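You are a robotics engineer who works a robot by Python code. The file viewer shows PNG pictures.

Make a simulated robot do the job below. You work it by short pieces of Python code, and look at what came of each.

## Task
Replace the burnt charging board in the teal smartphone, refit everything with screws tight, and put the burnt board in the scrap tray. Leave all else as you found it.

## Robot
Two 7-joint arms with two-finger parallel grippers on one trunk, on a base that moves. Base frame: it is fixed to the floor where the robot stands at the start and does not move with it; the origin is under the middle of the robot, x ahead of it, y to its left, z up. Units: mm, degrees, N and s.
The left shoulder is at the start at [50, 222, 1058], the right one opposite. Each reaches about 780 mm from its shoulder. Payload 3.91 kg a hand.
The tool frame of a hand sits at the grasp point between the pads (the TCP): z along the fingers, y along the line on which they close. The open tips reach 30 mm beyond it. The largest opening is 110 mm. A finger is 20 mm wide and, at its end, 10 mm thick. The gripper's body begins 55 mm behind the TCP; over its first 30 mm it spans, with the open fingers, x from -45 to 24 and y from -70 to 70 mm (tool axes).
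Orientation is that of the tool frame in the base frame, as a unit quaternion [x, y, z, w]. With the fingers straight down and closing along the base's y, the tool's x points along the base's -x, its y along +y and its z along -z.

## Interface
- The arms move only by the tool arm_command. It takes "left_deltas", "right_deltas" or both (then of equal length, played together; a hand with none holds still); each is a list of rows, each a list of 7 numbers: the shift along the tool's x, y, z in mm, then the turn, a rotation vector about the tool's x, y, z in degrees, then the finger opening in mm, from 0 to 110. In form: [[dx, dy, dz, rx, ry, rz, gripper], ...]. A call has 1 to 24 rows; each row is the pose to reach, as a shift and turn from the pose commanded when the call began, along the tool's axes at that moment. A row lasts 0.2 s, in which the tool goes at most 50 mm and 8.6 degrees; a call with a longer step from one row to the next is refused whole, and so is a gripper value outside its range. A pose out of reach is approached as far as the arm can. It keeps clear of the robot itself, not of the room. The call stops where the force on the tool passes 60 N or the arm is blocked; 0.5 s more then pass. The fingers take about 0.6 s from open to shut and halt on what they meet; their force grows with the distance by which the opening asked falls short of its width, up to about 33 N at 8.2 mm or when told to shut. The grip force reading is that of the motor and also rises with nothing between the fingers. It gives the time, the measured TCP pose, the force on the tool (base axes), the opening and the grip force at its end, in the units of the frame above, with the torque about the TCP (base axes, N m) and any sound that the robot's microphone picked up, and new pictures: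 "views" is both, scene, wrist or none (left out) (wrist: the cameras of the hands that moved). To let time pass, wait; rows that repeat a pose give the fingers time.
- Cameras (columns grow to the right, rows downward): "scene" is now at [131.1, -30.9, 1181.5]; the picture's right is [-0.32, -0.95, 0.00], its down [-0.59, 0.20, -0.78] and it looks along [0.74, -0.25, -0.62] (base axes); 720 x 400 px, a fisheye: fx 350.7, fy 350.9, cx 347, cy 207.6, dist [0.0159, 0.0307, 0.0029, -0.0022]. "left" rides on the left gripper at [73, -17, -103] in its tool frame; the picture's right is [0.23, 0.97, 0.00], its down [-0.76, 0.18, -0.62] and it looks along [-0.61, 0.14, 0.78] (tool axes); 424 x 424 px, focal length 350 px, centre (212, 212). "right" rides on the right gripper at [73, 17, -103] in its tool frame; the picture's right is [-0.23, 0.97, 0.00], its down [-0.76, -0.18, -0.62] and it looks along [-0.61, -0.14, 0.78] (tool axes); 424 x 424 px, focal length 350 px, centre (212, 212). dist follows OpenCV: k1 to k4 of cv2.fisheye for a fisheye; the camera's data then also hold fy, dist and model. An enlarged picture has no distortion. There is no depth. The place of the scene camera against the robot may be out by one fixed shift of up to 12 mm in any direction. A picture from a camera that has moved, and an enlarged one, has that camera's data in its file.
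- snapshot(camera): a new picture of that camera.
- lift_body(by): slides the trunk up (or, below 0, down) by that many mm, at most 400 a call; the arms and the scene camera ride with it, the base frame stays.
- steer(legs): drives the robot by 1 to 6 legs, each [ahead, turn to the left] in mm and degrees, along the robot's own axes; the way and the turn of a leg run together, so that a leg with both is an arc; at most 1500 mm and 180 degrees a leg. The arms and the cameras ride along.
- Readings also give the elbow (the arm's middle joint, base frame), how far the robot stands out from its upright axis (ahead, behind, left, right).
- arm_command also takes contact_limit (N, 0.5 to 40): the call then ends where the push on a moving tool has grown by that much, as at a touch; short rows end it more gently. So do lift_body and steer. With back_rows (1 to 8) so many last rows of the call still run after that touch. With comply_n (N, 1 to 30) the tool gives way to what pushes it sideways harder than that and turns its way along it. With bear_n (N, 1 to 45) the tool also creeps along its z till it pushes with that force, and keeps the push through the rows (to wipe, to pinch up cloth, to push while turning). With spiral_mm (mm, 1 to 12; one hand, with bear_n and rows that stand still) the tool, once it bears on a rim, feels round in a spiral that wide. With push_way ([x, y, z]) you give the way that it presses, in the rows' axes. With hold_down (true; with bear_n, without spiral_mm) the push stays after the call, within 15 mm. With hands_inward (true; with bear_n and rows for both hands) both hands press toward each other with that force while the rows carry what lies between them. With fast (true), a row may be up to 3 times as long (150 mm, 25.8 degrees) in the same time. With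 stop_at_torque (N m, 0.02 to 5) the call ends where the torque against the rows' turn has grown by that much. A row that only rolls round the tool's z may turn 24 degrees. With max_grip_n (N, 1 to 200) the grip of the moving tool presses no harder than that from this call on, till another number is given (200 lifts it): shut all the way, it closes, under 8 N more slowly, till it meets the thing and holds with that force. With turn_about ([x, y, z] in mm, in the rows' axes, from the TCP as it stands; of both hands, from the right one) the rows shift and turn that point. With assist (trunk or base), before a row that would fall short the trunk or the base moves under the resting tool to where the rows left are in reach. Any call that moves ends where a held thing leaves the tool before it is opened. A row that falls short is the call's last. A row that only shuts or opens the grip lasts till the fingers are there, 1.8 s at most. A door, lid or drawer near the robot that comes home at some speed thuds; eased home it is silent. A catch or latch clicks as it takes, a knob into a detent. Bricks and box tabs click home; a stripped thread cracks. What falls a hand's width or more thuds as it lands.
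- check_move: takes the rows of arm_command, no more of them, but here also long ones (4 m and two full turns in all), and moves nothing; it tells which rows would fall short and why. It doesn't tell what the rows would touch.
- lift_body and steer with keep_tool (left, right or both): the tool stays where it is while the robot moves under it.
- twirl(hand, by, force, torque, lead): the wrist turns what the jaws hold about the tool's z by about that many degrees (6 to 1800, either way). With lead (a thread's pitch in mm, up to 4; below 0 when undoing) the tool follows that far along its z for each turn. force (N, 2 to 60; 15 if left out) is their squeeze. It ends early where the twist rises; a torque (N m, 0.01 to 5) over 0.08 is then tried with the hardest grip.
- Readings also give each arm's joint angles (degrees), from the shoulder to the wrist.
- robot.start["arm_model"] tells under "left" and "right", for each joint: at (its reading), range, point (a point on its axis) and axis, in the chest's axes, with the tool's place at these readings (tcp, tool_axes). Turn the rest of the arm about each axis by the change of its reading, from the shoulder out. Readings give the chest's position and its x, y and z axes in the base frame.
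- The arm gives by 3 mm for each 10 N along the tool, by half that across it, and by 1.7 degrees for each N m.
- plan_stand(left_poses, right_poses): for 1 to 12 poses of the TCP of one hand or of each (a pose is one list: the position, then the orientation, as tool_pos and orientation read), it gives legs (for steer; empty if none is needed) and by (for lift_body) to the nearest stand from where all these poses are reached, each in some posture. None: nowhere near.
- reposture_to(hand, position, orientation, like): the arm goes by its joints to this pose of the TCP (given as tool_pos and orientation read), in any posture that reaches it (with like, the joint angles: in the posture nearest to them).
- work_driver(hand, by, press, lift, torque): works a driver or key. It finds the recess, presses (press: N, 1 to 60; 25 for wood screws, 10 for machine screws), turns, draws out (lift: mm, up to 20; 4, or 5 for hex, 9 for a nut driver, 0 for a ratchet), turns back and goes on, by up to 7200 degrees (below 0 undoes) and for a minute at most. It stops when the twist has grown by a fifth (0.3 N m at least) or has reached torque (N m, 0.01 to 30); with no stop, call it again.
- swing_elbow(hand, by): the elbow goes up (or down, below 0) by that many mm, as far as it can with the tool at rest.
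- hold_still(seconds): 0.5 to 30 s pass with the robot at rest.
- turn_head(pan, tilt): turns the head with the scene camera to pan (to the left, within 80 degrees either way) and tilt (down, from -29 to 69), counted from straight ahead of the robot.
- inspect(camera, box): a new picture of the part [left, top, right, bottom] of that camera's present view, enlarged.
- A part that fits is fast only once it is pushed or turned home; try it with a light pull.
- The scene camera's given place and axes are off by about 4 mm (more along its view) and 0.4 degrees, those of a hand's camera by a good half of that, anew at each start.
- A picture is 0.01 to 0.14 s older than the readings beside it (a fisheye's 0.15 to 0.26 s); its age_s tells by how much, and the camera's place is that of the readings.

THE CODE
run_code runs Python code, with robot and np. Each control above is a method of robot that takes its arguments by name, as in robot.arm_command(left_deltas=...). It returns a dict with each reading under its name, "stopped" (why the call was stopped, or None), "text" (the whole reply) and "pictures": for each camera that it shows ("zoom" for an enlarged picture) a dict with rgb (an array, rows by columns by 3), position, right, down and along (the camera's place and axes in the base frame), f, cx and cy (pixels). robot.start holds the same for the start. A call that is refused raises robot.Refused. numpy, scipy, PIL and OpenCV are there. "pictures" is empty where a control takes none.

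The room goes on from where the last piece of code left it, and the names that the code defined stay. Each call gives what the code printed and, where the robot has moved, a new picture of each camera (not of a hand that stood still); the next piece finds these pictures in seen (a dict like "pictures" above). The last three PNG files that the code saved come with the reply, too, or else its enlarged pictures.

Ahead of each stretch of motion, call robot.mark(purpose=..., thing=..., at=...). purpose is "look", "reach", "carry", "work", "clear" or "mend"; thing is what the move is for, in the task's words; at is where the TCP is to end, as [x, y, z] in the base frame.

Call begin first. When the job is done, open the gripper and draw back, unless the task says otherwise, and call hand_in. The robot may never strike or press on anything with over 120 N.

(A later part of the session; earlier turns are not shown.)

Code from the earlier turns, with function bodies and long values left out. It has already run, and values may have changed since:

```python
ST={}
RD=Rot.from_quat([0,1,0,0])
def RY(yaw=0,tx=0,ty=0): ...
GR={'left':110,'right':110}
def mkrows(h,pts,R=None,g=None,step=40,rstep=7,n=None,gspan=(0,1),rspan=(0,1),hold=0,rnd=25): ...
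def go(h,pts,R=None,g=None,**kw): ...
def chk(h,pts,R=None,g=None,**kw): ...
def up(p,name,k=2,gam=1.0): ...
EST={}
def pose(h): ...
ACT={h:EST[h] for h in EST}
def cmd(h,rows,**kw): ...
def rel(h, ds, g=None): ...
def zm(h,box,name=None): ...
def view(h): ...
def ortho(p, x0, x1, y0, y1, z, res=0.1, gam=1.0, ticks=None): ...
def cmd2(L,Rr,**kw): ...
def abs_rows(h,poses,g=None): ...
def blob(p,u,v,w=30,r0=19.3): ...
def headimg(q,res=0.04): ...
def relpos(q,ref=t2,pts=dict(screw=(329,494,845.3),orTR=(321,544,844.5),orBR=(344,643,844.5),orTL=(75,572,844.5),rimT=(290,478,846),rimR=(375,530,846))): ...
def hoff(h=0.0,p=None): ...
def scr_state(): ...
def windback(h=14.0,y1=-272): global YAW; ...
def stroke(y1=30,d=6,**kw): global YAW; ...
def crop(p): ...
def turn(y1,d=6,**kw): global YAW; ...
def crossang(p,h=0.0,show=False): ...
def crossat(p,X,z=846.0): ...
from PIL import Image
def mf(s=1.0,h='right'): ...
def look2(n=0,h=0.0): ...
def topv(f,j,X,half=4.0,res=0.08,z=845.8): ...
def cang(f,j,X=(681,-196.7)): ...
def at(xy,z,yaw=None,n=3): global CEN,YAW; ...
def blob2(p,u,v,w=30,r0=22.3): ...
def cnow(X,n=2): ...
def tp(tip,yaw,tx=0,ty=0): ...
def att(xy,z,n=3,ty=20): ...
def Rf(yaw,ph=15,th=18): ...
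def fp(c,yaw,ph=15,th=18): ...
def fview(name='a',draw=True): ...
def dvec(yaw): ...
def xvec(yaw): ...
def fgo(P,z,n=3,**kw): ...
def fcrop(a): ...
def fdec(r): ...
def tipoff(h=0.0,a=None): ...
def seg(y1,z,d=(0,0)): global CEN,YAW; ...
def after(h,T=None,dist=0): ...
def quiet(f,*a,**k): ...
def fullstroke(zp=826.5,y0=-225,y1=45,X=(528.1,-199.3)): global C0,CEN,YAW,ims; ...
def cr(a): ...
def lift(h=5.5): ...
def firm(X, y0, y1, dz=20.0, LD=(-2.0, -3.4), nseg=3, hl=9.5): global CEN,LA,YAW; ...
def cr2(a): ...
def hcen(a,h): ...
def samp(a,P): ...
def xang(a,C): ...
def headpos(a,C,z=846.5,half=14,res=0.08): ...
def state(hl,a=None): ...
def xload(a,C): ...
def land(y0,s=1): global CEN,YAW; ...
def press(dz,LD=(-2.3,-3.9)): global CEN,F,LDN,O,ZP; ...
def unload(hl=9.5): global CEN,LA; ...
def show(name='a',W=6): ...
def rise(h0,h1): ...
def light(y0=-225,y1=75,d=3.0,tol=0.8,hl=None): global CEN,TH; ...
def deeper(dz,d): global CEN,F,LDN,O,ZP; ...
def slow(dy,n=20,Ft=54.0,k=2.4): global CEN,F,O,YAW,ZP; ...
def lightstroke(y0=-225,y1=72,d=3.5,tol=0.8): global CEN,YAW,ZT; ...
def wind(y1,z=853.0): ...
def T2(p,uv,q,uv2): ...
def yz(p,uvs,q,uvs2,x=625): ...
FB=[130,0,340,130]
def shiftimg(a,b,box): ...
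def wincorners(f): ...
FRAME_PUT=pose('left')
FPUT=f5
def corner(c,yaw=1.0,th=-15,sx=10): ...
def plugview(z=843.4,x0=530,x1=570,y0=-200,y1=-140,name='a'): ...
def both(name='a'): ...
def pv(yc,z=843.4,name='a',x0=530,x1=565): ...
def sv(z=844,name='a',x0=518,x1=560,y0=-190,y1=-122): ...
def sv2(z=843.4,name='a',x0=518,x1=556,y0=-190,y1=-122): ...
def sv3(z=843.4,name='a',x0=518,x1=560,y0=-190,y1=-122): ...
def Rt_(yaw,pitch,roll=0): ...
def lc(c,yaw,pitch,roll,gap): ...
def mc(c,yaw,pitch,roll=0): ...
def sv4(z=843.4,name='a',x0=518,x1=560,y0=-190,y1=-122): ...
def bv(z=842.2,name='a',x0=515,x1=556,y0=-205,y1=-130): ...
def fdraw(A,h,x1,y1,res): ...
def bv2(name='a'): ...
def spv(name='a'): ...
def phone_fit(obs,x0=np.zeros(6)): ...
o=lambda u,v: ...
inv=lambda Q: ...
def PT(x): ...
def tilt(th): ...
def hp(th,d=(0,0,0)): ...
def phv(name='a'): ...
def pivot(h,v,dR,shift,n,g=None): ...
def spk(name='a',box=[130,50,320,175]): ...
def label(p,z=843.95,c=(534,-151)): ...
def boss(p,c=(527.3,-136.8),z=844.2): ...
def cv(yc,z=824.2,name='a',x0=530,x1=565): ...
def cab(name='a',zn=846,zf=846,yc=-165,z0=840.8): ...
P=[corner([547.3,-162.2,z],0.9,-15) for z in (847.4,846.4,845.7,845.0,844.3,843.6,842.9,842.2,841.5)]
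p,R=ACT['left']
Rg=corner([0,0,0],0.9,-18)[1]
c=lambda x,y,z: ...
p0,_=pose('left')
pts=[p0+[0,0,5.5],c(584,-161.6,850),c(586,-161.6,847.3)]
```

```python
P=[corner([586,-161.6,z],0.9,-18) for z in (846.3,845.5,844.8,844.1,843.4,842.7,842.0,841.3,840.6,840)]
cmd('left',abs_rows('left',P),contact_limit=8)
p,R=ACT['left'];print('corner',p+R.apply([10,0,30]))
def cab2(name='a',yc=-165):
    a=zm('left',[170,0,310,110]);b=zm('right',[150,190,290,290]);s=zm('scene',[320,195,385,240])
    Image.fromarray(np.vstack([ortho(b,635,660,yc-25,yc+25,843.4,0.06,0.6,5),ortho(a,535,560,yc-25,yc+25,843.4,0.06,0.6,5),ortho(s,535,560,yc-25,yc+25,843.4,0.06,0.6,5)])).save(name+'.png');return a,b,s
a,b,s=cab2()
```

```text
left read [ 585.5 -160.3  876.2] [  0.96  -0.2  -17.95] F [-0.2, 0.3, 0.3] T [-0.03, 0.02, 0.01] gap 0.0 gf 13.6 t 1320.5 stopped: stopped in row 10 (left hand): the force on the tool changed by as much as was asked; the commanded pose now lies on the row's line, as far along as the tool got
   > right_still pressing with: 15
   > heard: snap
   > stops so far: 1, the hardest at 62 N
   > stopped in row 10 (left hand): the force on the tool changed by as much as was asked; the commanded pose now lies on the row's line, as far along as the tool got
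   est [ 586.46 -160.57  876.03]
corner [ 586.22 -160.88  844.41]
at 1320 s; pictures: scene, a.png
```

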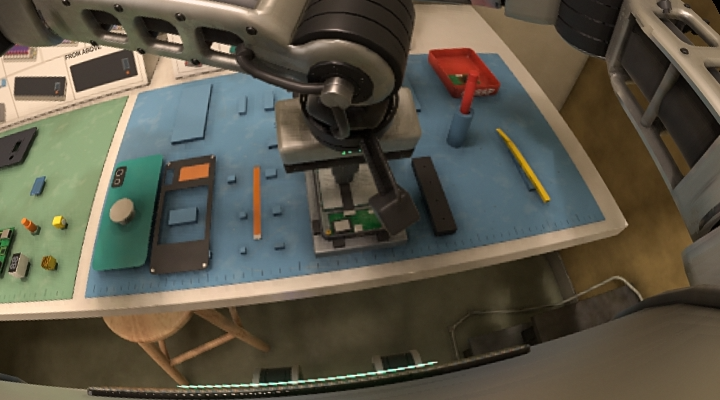

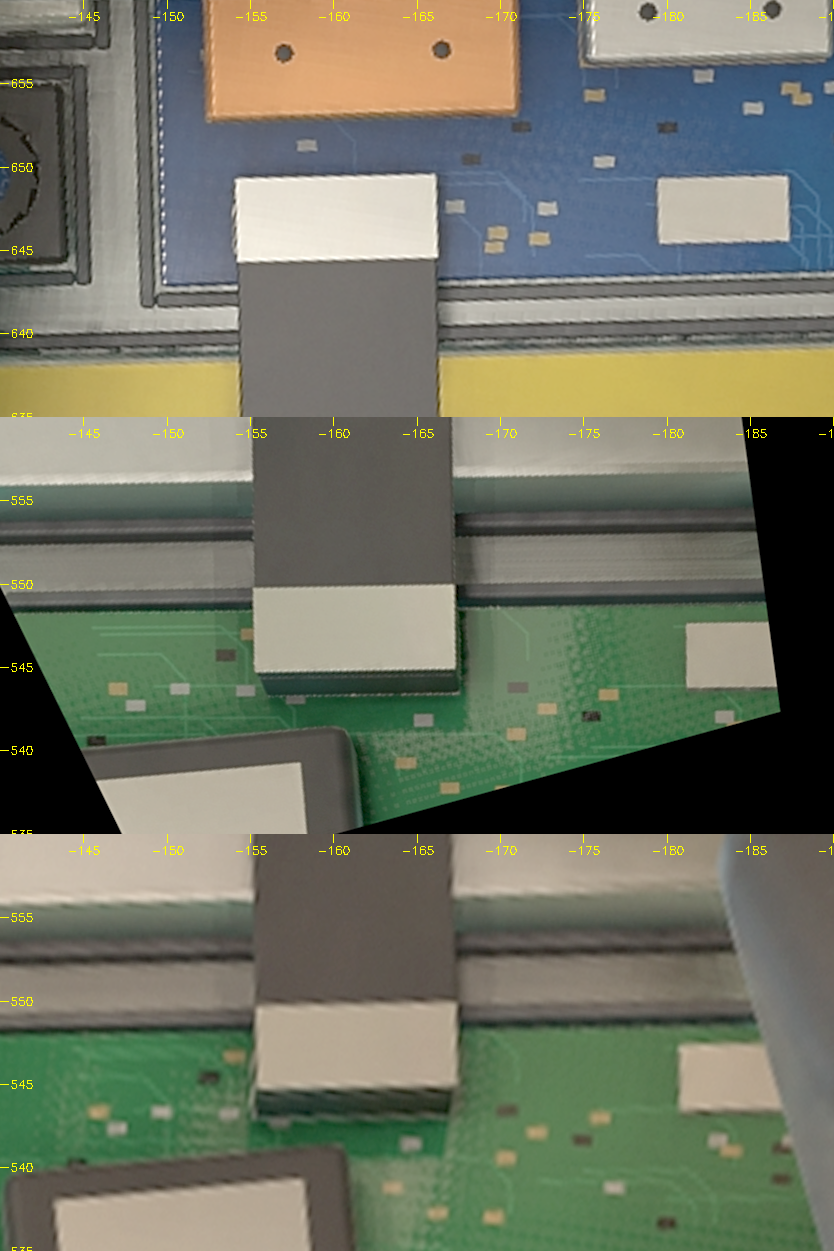

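```python
robot.mark(purpose='reach',thing='orange flex cable',at=[543.5,-59,855])
Rg=corner([0,0,0],0.8,-15)[1];c=lambda x,y,z: corner([x,y,z],0.8,-15)[0]
p0,_=pose('left')
pts=[p0+[-1,0,9],c(560,-150,858),c(543,-75,854),c(541.7,-59,840),c(541.7,-59,826.3)]
go('left',pts,Rg,13,n=13,rnd=12,rspan=(0.1,0.6),gspan=(0.3,0.7),hold=1)
a=cv(-59)
s=zm('scene',[320,195,385,240]);b=zm('right',[150,190,290,290]);b2=zm('right',[100,0,260,90])
Image.fromarray(np.vstack([ortho(b,635,660,-205,-150,843.4,0.06,0.6,5),ortho(b2,532,557,-205,-150,843.4,0.06,0.6,5),ortho(s,532,557,-205,-150,843.4,0.06,0.6,5)])).save('b.png')
```

```text
left read [543.5 -59.5 856.9] [  0.65   0.32 -14.93] F [0.5, -0.2, 0.0] T [-0.03, 0.03, -0.02] gap 12.9 gf 0.1 t 1323.3 stopped: None
   > right_still pressing with: 15
   > stops so far: 1, the hardest at 62 N
at 1323 s; pictures: scene, left, a.png, b.png
```

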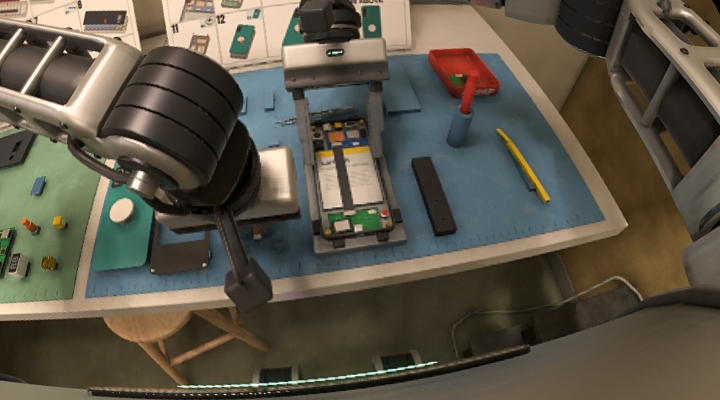

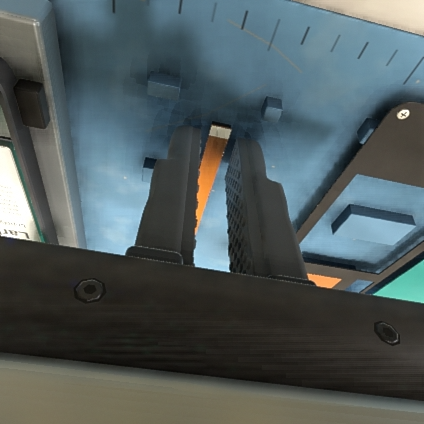

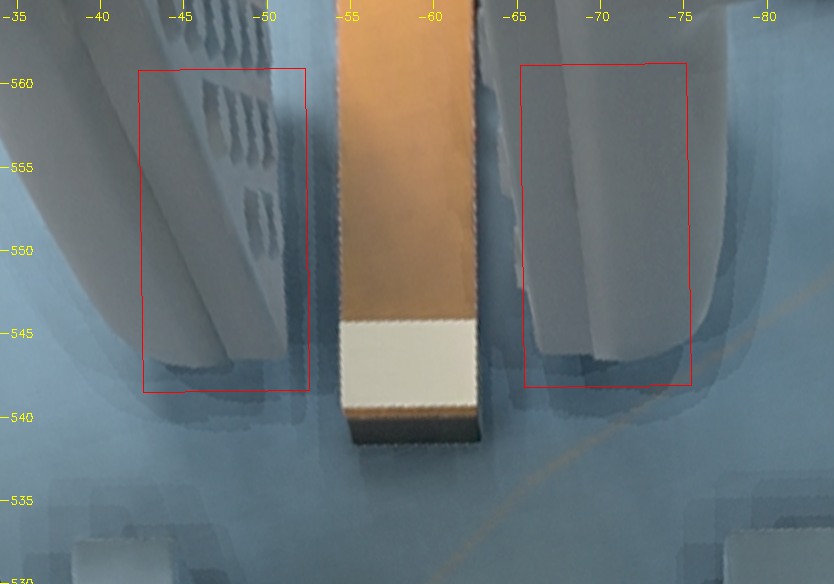

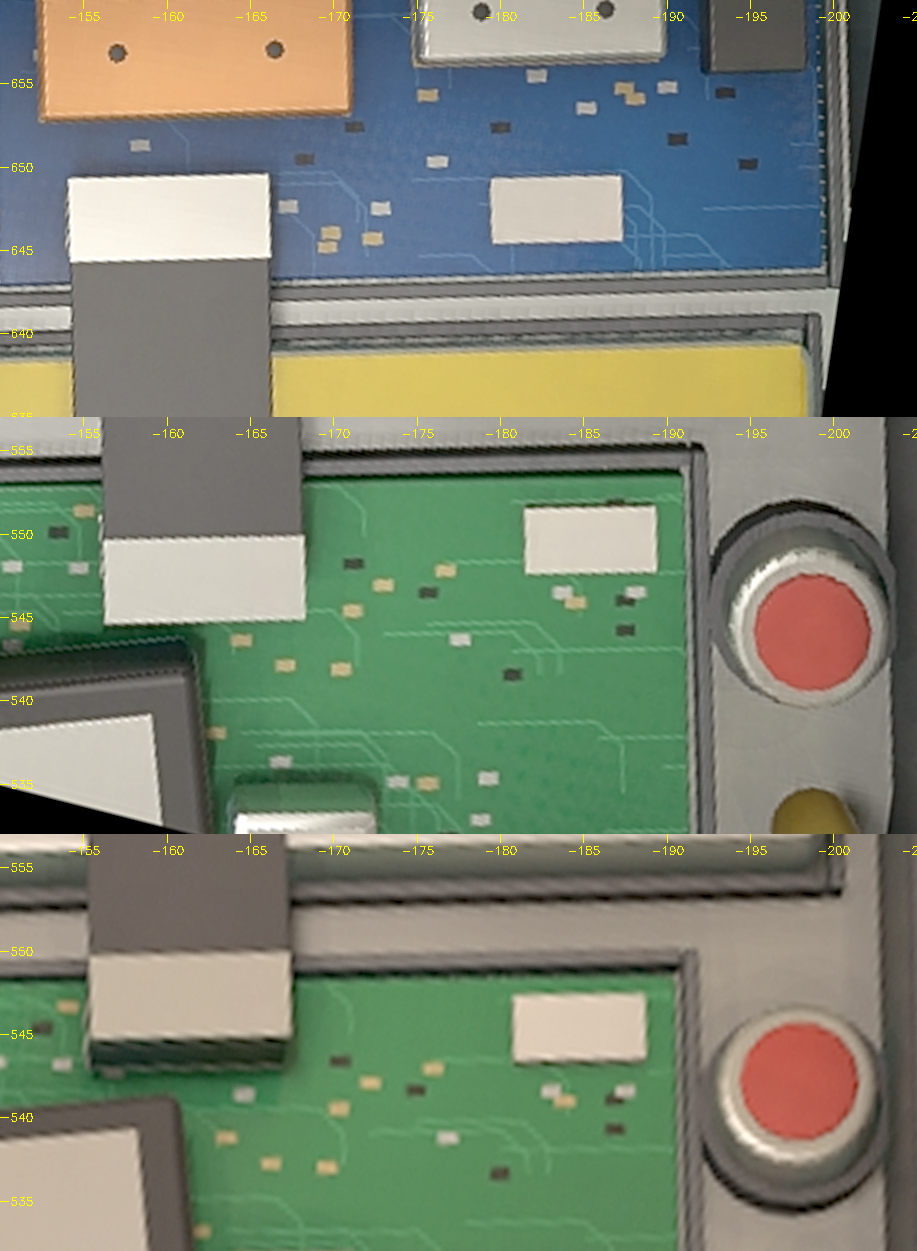

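```python
P=[corner([541.2,-58.6,z],0.8,-15) for z in (825.2,824.0,823.2,822.6,822.1,821.6,821.1,820.6,820.1)]
cmd('left',abs_rows('left',P),contact_limit=2.2)
p,R=pose('left');print('corner',p+R.apply([10,0,30]))
a=cv(-59)
```

```text
left read [541.5 -58.6 853.6] [  0.65   0.32 -14.93] F [0.4, -0.3, -0.2] T [-0.02, 0.0, 0.03] gap 12.9 gf 0.1 t 1325.2 stopped: stopped in row 7 (left hand): the force on the tool changed by as much as was asked; the commanded pose now lies on the row's line, as far along as the tool got
   > right_still pressing with: 15
   > stops so far: 1, the hardest at 62 N
   > stopped in row 7 (left hand): the force on the tool changed by as much as was asked; the commanded pose now lies on the row's line, as far along as the tool got
   est [542.38 -58.58 854.07]
corner [540.45 -58.54 822.51]
at 1325 s; pictures: scene, left, a.png
```

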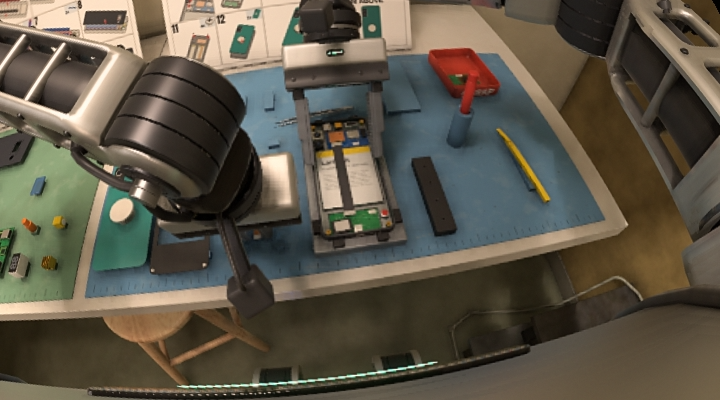

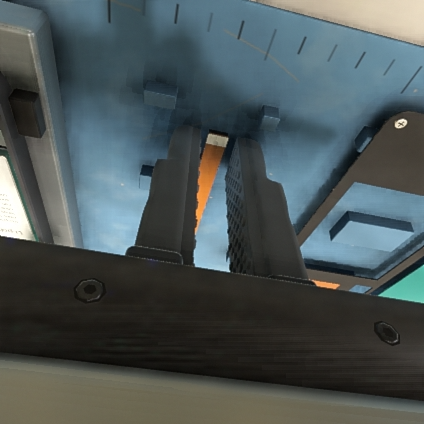

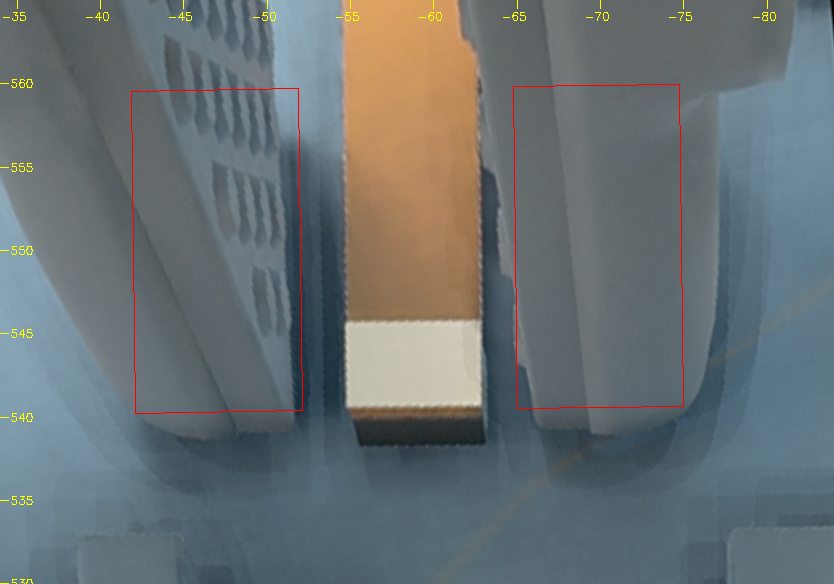

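```python
d=[0.2,-0.2,0.5]
cmd('left',rel('left',[d]*8,[11.5,10,9,8,6,3,2,2]),max_grip_n=7.5)
a0=cv(-59,name='b')
robot.mark(purpose='carry',thing='orange flex cable',at=[547,-185.5,874])
cmd('left',rel('left',[[0,0,1],[0,0,3],[0,0,6],[0,0,9],[0,0,10]]),max_grip_n=12)
a=zm('left',[170,100,270,200]);up(a,'a',1.5,0.6)
```

```text
left read [541.9 -57.3 854.2] [  0.77   0.33 -15.17] F [0.4, -0.6, 0.3] T [-0.01, -0.05, 0.03] gap 7.6 gf 12.6 t 1327.2 stopped: None
   > left_mean force: [0.29, -0.19, 0.46]
   > right_mean force: [-0.51, -0.32, 16.04]
   > right_still pressing with: 15
   > stops so far: 1, the hardest at 62 N
left read [542.2 -57.4 865. ] [  0.78   0.22 -15.06] F [0.1, 0.0, -0.6] T [0.02, 0.0, -0.04] gap 7.6 gf 12.8 t 1328.5 stopped: None
   > right_still pressing with: 15
   > stops so far: 1, the hardest at 62 N
at 1329 s; pictures: scene, left, b.png, a.png
```

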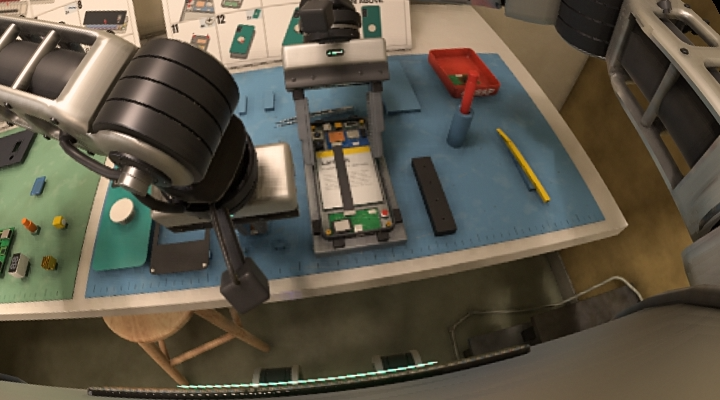

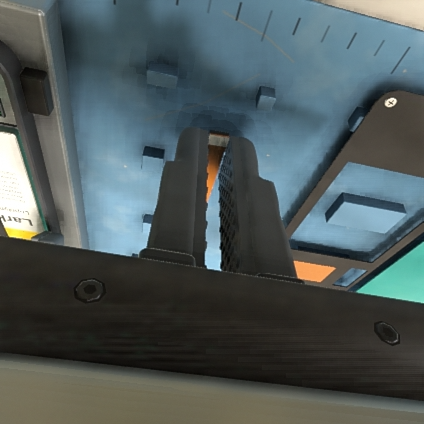

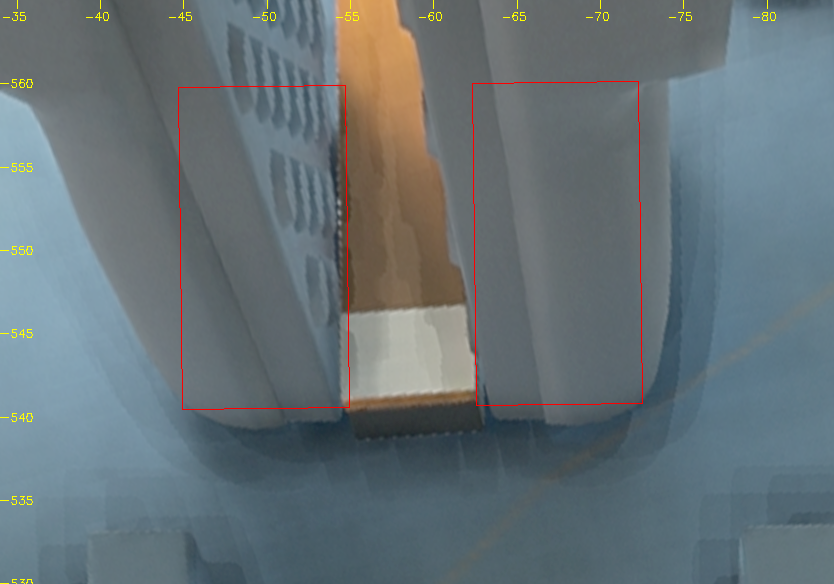

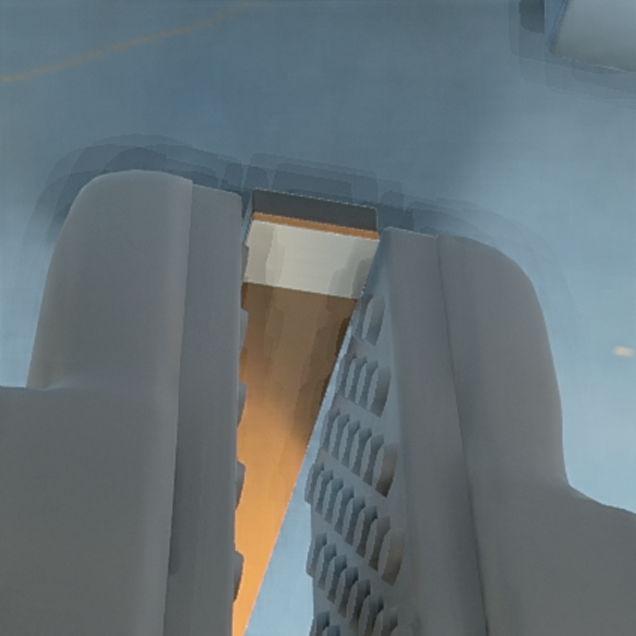

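```python
c=lambda x,y,z: corner([x,y,z],0.95,-15)[0]
Rg=corner([0,0,0],0.95,-15)[1]
pts=[c(520,-66,851),c(491,-95,856),c(491,-186,856),c(535,-186,853),c(545.4,-185.9,846.5)]
chk('left',pts,Rg,n=20,rnd=14)
go('left',pts,Rg,n=20,rnd=14,hold=1)
def cab(name='a',zn=846,zf=846,yc=-165,z0=840.8):
    a=zm('left',[160,80,290,190]);b=zm('right',[150,190,290,290]);b2=zm('right',[100,0,240,90])
    A=fdraw(ortho(a,530,565,yc-20,yc+20,zn,0.08,0.6,5),'left',565,yc+20,0.08);A0=ortho(a,530,565,yc-20,yc+20,z0,0.08,0.6,5)
    B=ortho(b,630,665,yc-20,yc+20,zf,0.08,0.6,5);B0=ortho(b,630,665,yc-20,yc+20,z0,0.08,0.6,5)
    D=ortho(b2,535,570,yc-20,yc+20,zn,0.08,0.6,5);D0=ortho(b2,535,570,yc-20,yc+20,z0,0.08,0.6,5)
    Image.fromarray(np.vstack([np.hstack([B,B0]),np.hstack([A,A0]),np.hstack([D,D0])])).save(name+'.png');return a,b,b2
a,b,b2=cab(zn=848.6,zf=848,yc=-185)
```

```text
every row is in reach
left read [ 547.8 -185.9  879.3] [  0.73  -0.25 -15.06] F [0.0, 0.2, 0.0] T [0.01, -0.01, 0.01] gap 7.6 gf 12.7 t 1332.8 stopped: None
   > right_still pressing with: 15
   > stops so far: 1, the hardest at 62 N
at 1333 s; pictures: scene, left, a.png
```

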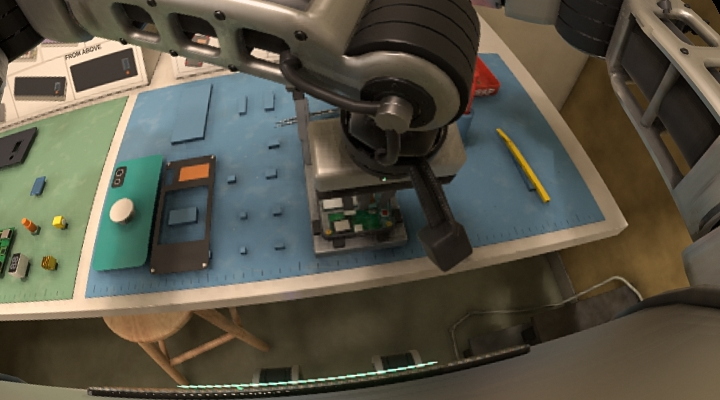

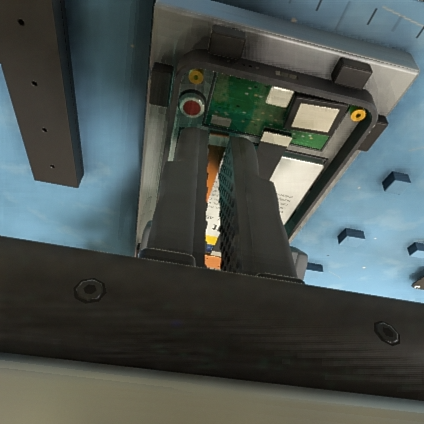

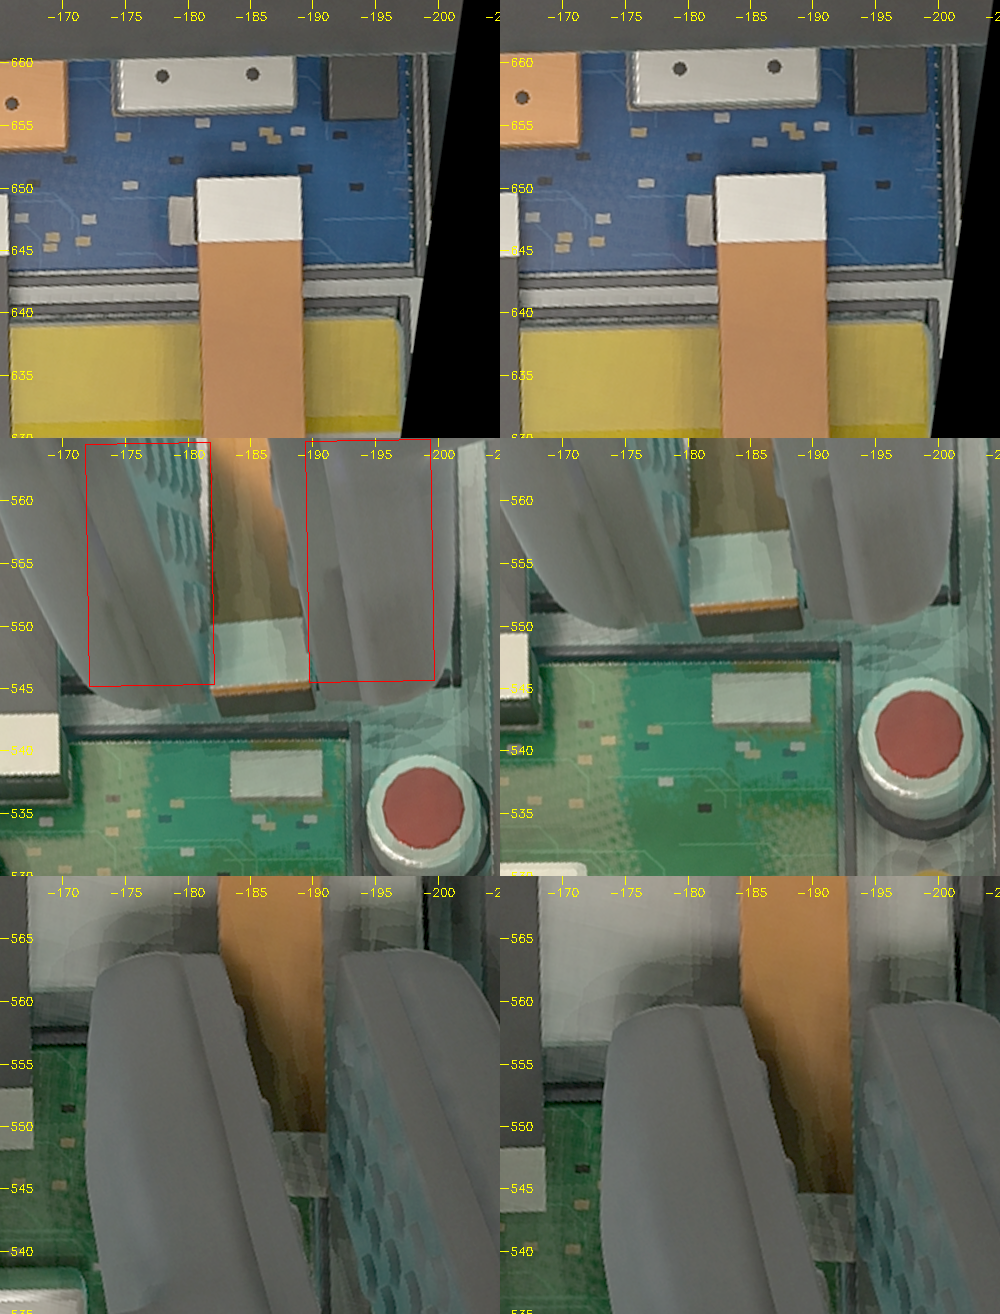

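```python
P=[corner([544.7,-185.75,z],0.95,-15) for z in (845,843.6,842.6,841.9,841.3,840.7,840.1,839.5,838.9)]
cmd('left',abs_rows('left',P),contact_limit=2.2)
p,R=pose('left');print('corner',p+R.apply([10,0,30]))
a,b,b2=cab(zn=844.6,zf=843.4,yc=-185)
```

```text
left read [ 547.7 -186.2  874.5] [  0.73  -0.25 -15.06] F [-0.1, 0.3, -0.6] T [-0.03, -0.01, 0.03] gap 7.6 gf 12.3 t 1335.0 stopped: stopped in row 8 (left hand): the force on the tool changed by as much as was asked; the commanded pose now lies on the row's line, as far along as the tool got
   > right_still pressing with: 15
   > stops so far: 1, the hardest at 62 N
   > stopped in row 8 (left hand): the force on the tool changed by as much as was asked; the commanded pose now lies on the row's line, as far along as the tool got
   est [ 547.6  -185.86  874.18]
corner [ 545.78 -186.07  842.61]
at 1335 s; pictures: scene, left, a.png
```

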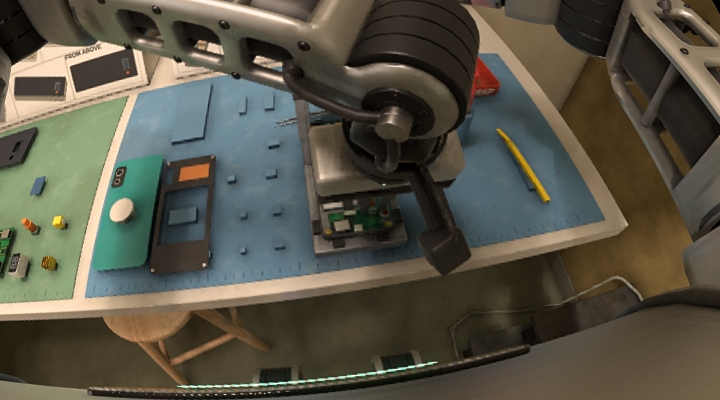

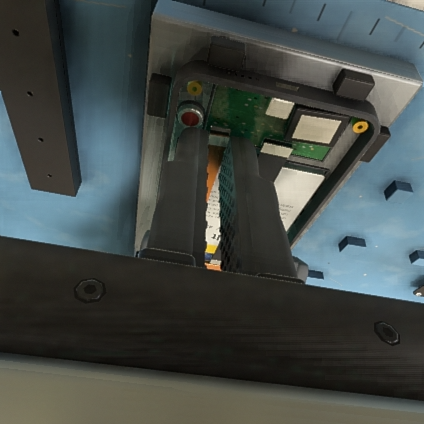

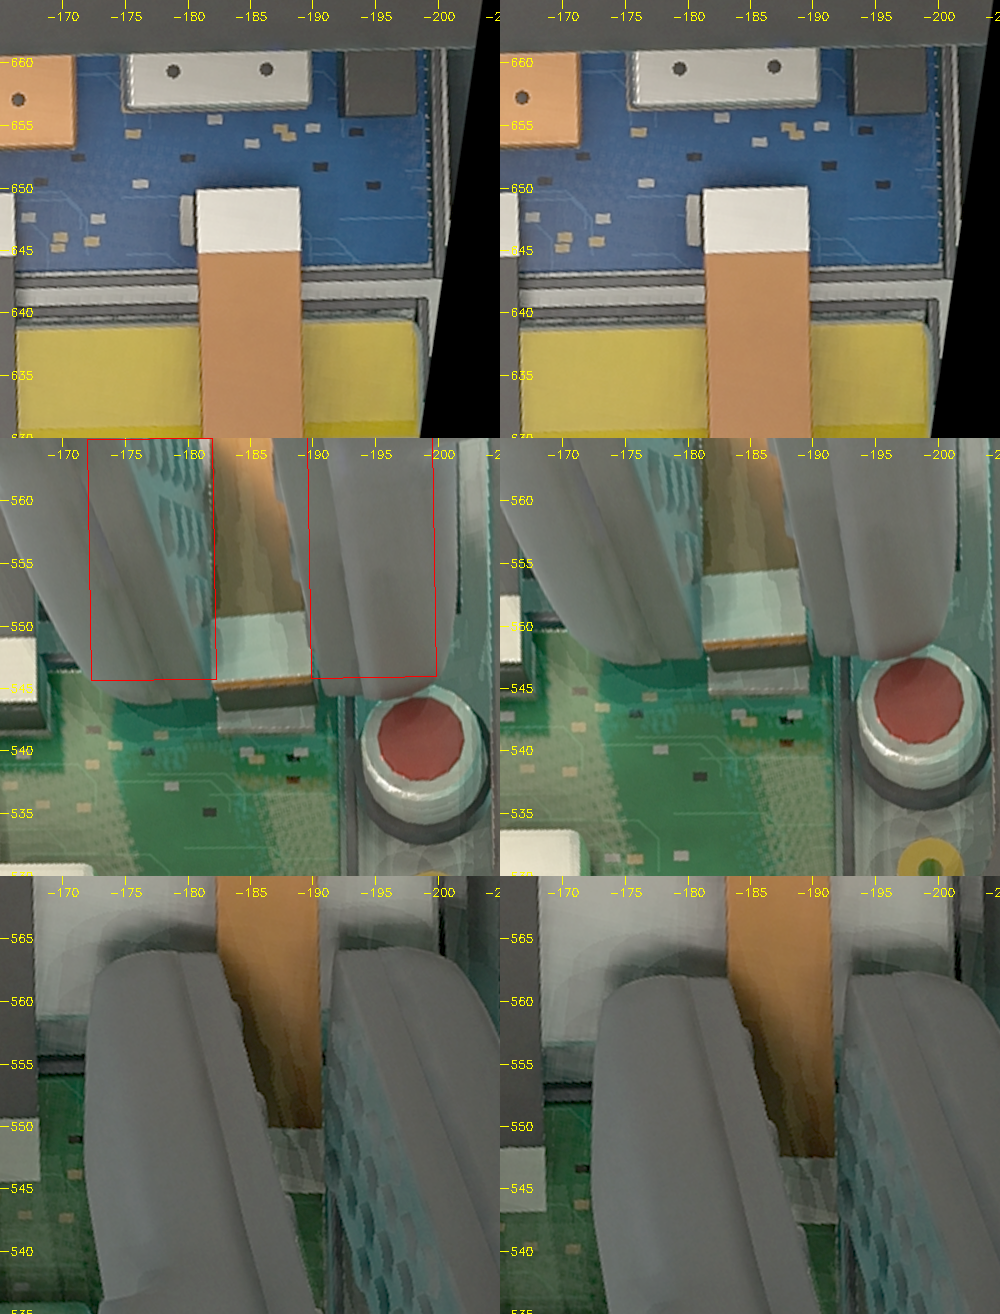

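```python
cmd('left',rel('left',[[0,0,0]]*4+[[0,0,1.5],[0,0,3.5],[0,0,5.5],[0,0,6.5]],[7.8,9,10.3,11,11,11,11,11]))
a,b,b2=cab(zn=844.6,zf=843.4,yc=-185)
```

```text
left read [ 547.7 -185.4  879.4] [  0.73  -0.25 -15.18] F [-0.9, 0.0, 0.2] T [0.0, -0.01, -0.01] gap 11.5 gf 0.0 t 1336.9 stopped: None
   > right_still pressing with: 15
   > stops so far: 1, the hardest at 62 N
at 1337 s; pictures: scene, left, a.png
```

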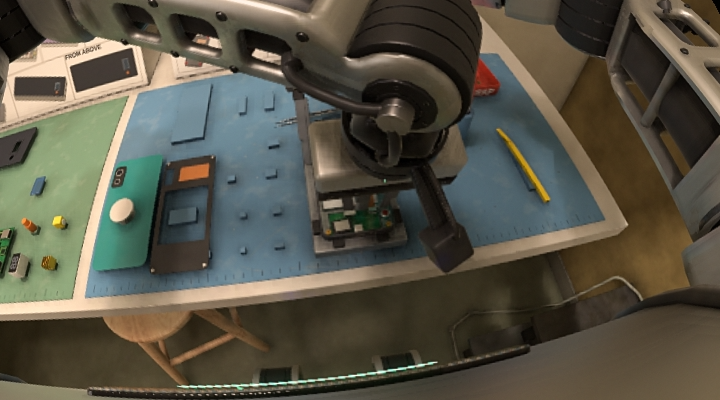

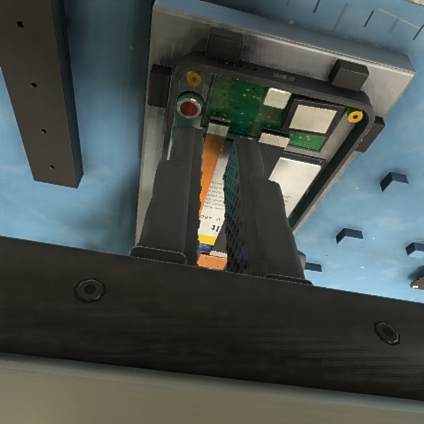

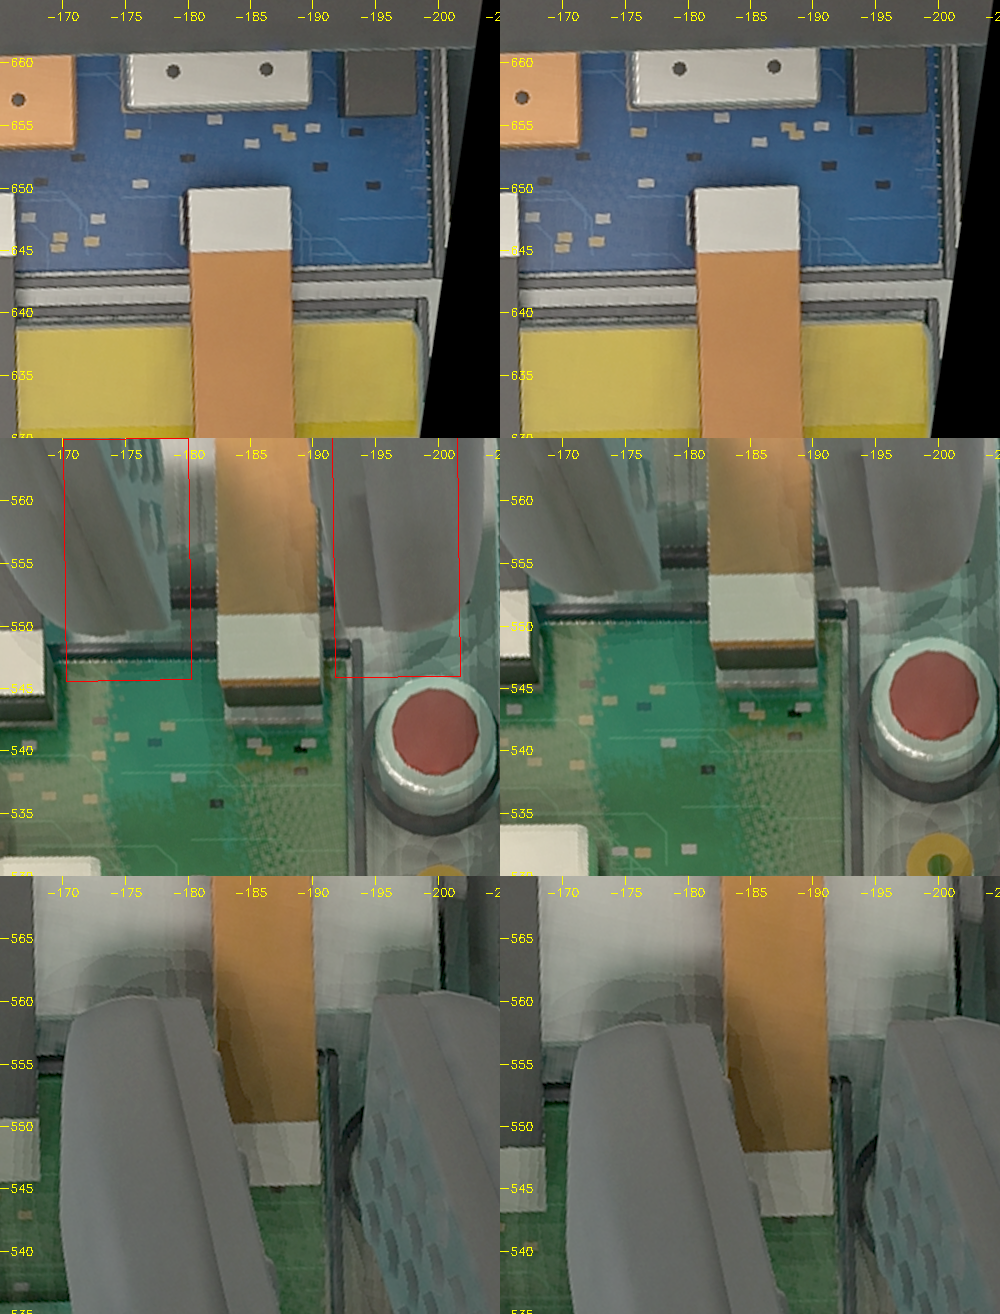

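```python
robot.mark(purpose='work',thing='orange flex cable',at=[583,-184.3,875])
Rg=corner([0,0,0],0.9,-18)[1];c=lambda x,y,z: corner([x,y,z],0.9,-18)[0]
pts=[c(552,-185.6,851),c(581,-184.3,851),c(583,-184.3,847.3)]
chk('left',pts,Rg,n=7,rnd=4)
go('left',pts,Rg,0,n=7,rnd=4,rspan=(0.1,0.85),gspan=(0.1,0.7))
P=[corner([583,-184.3,z],0.9,-18) for z in (846.3,845.5,844.8,844.1,843.4,842.7,842.0,841.3,840.6,840)]
cmd('left',abs_rows('left',P),contact_limit=8)
p,R=ACT['left'];print('corner',p+R.apply([10,0,30]))
a,b,s=cab2(yc=-175)
```

```text
every row is in reach
left read [ 582.6 -184.5  878.1] [  1.26   0.08 -17.83] F [-0.9, 0.0, 0.0] T [-0.01, -0.01, -0.04] gap 0.2 gf 9.1 t 1338.6 stopped: None
   > right_still pressing with: 15
   > stops so far: 1, the hardest at 62 N
left read [ 583.7 -183.9  876.1] [  1.26   0.08 -17.83] F [0.5, -0.8, 1.7] T [0.01, 0.01, 0.01] gap 0.2 gf 8.5 t 1341.4 stopped: stopped in row 10 (left hand): the force on the tool changed by as much as was asked; the commanded pose now lies on the row's line, as far along as the tool got
   > right_still pressing with: 15
   > heard: snap
   > stops so far: 1, the hardest at 62 N
   > stopped in row 10 (left hand): the force on the tool changed by as much as was asked; the commanded pose now lies on the row's line, as far along as the tool got
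   est [ 583.39 -184.02  876.44]
corner [ 583.04 -184.2   844.82]
at 1341 s; pictures: scene, left, a.png
```

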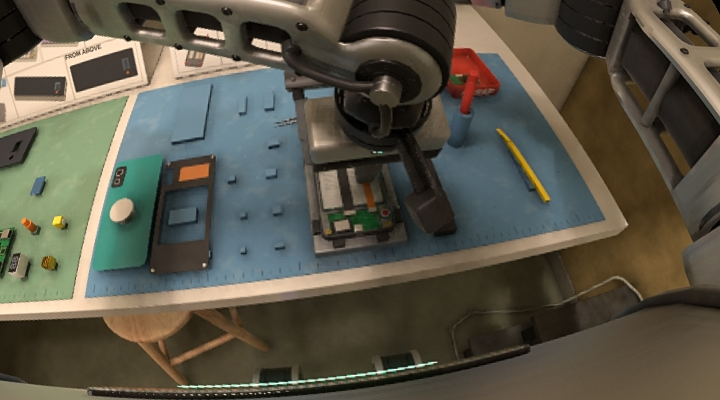

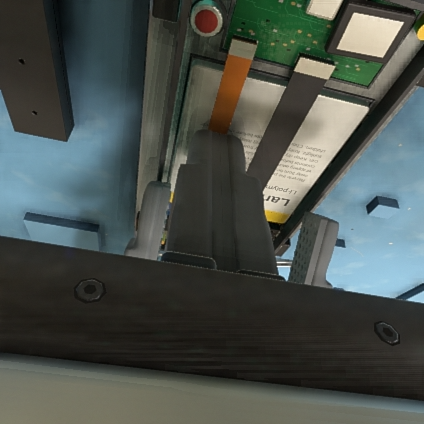

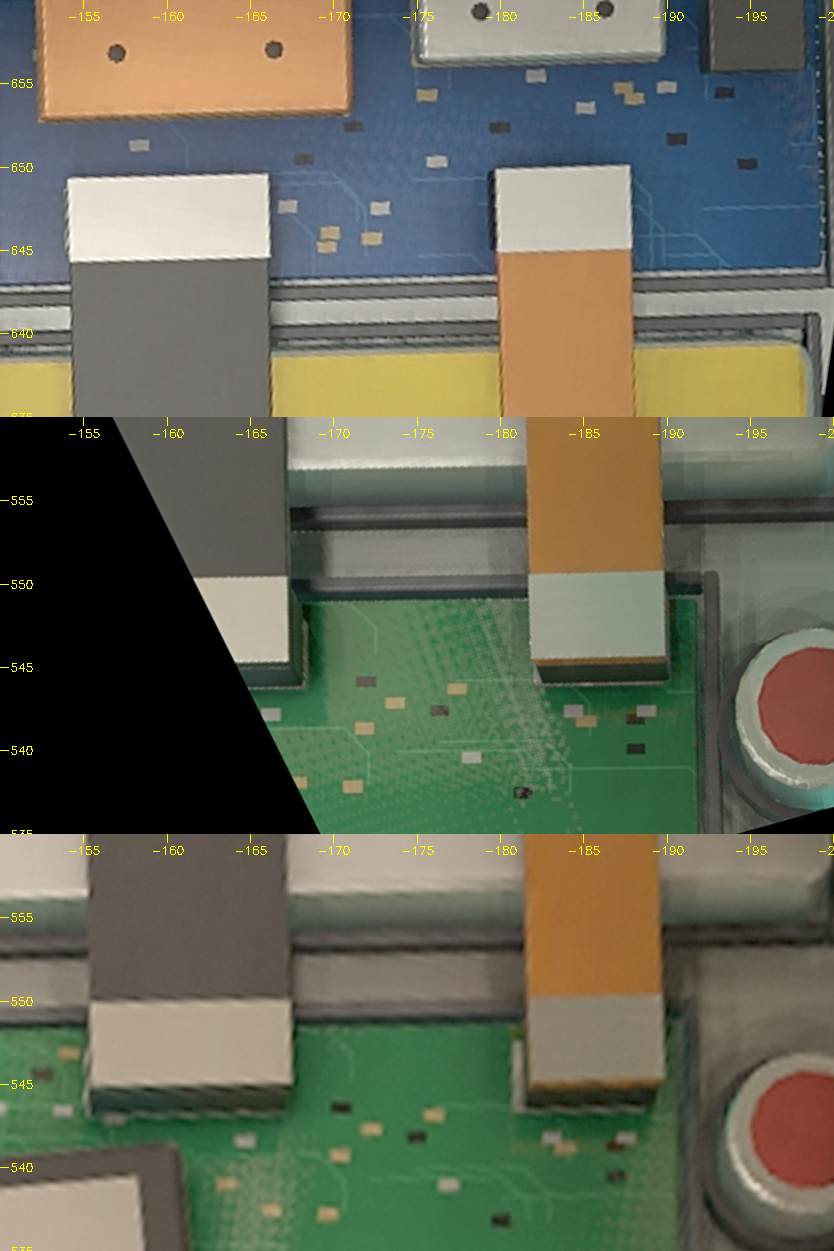

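```python
print(ST['clock'],ST['left_tool_pos'],ST['right_tool_pos'],ST['right_ft_force'],GR)
print(FRAME_PUT[0],(FRAME_PUT[1]*RD.inv()).as_euler('zxy',degrees=True),FB)
s=zm('scene',[130,140,250,285])
Image.fromarray(ortho(s,495,685,-20,85,831,0.18,0.7,10)).save('a.png')
up(FPUT,'b',2,0.7)
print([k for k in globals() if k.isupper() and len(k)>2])
```

```text
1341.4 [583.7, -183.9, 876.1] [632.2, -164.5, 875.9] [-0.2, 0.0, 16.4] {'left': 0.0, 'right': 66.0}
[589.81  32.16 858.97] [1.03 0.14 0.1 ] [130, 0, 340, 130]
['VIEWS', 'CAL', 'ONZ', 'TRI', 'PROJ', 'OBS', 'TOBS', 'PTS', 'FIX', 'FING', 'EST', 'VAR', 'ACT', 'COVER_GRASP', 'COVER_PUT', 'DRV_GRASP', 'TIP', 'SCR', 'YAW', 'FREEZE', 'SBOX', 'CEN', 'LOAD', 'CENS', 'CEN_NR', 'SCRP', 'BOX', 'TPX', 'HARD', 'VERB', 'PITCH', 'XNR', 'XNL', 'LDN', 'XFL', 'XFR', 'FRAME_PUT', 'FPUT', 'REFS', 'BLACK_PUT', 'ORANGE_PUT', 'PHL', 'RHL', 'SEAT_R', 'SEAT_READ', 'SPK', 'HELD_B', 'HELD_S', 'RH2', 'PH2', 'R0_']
at 1341 s; pictures: a.png, b.png
```

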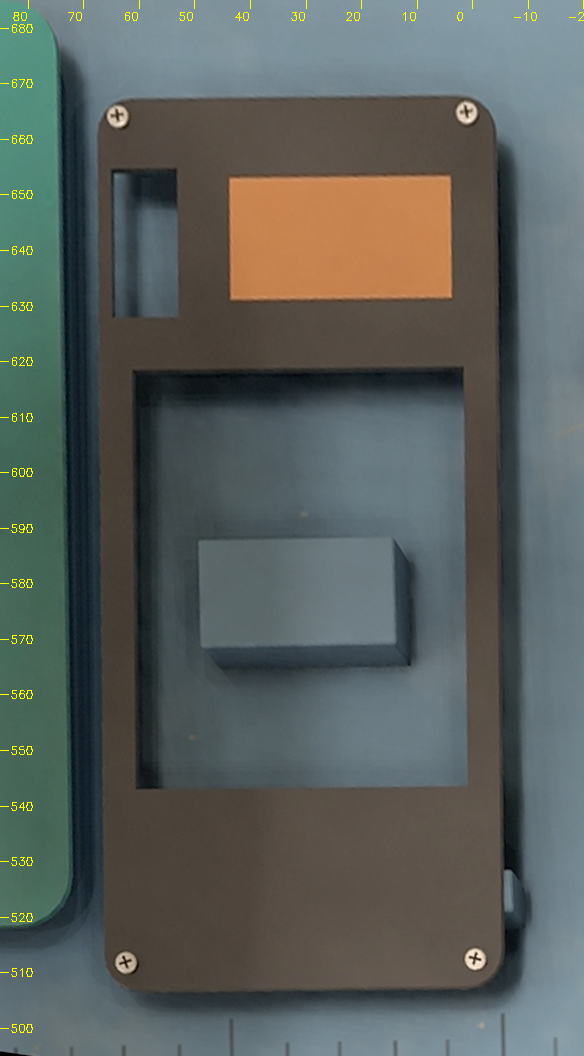

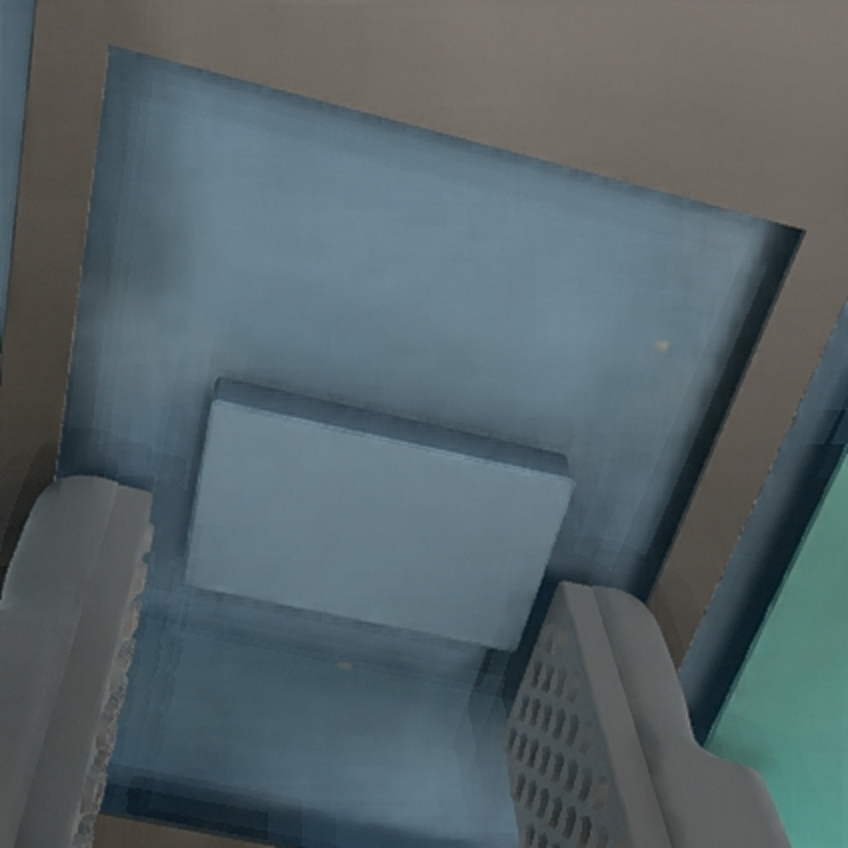

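```python
robot.mark(purpose='reach',thing='mid frame',at=[589.8,32.0,859])
p0,_=pose('left');Rf=RY(0.7)
L=mkrows('left',[p0+[-2,0,14],[583,-130,897],[589.8,20,890],[589.8,32.0,880],[589.8,32.0,866]],Rf,36.8,n=13,rnd=14,rspan=(0.25,0.85),gspan=(0.2,0.7),hold=1)
pr,Rr_=pose('right');EST['right']=(pr-[0,0,5],Rr_);pr=pr-[0,0,5]
Rr=mkrows('right',[pr+[0,0,18],[694,-165.5,918]],Rr_,100,n=9,rnd=12,gspan=(0.25,0.9))
print(robot.check_move(left_deltas=L,right_deltas=Rr+[Rr[-1]]*(len(L)-len(Rr)))['text'])
cmd2(L,Rr)
a=zm('left',FB)
Image.fromarray(np.hstack([fdraw(ortho(a,535,610,-10,75,831,0.12,0.6,10),'left',610,75,0.12)])).save('a.png')
c=view('right');up(c,'b',2,0.7)
```

```text
every row is in reach
left read [588.7  33.1 863.6] [ 0.69 -0.23 -0.23] F [-0.2, 0.2, -0.6] T [0.0, -0.01, 0.0] gap 36.9 gf 0.0 t 1344.2 stopped: None
right read [ 693.2 -165.8  917.6] [ 0.44 -0.78 42.2 ] F [0.1, -0.2, 0.5] T [0.02, -0.01, 0.01] gap 99.8 gf 0.2 t 1344.2 stopped: None
   > stops so far: 1, the hardest at 62 N
   meas-cmd [-1.22 -0.14 -0.74] est [ 693.37 -165.57  917.62] [ 0.79 -0.61 42.23]
at 1344 s; pictures: scene, right, left, a.png, b.png
```

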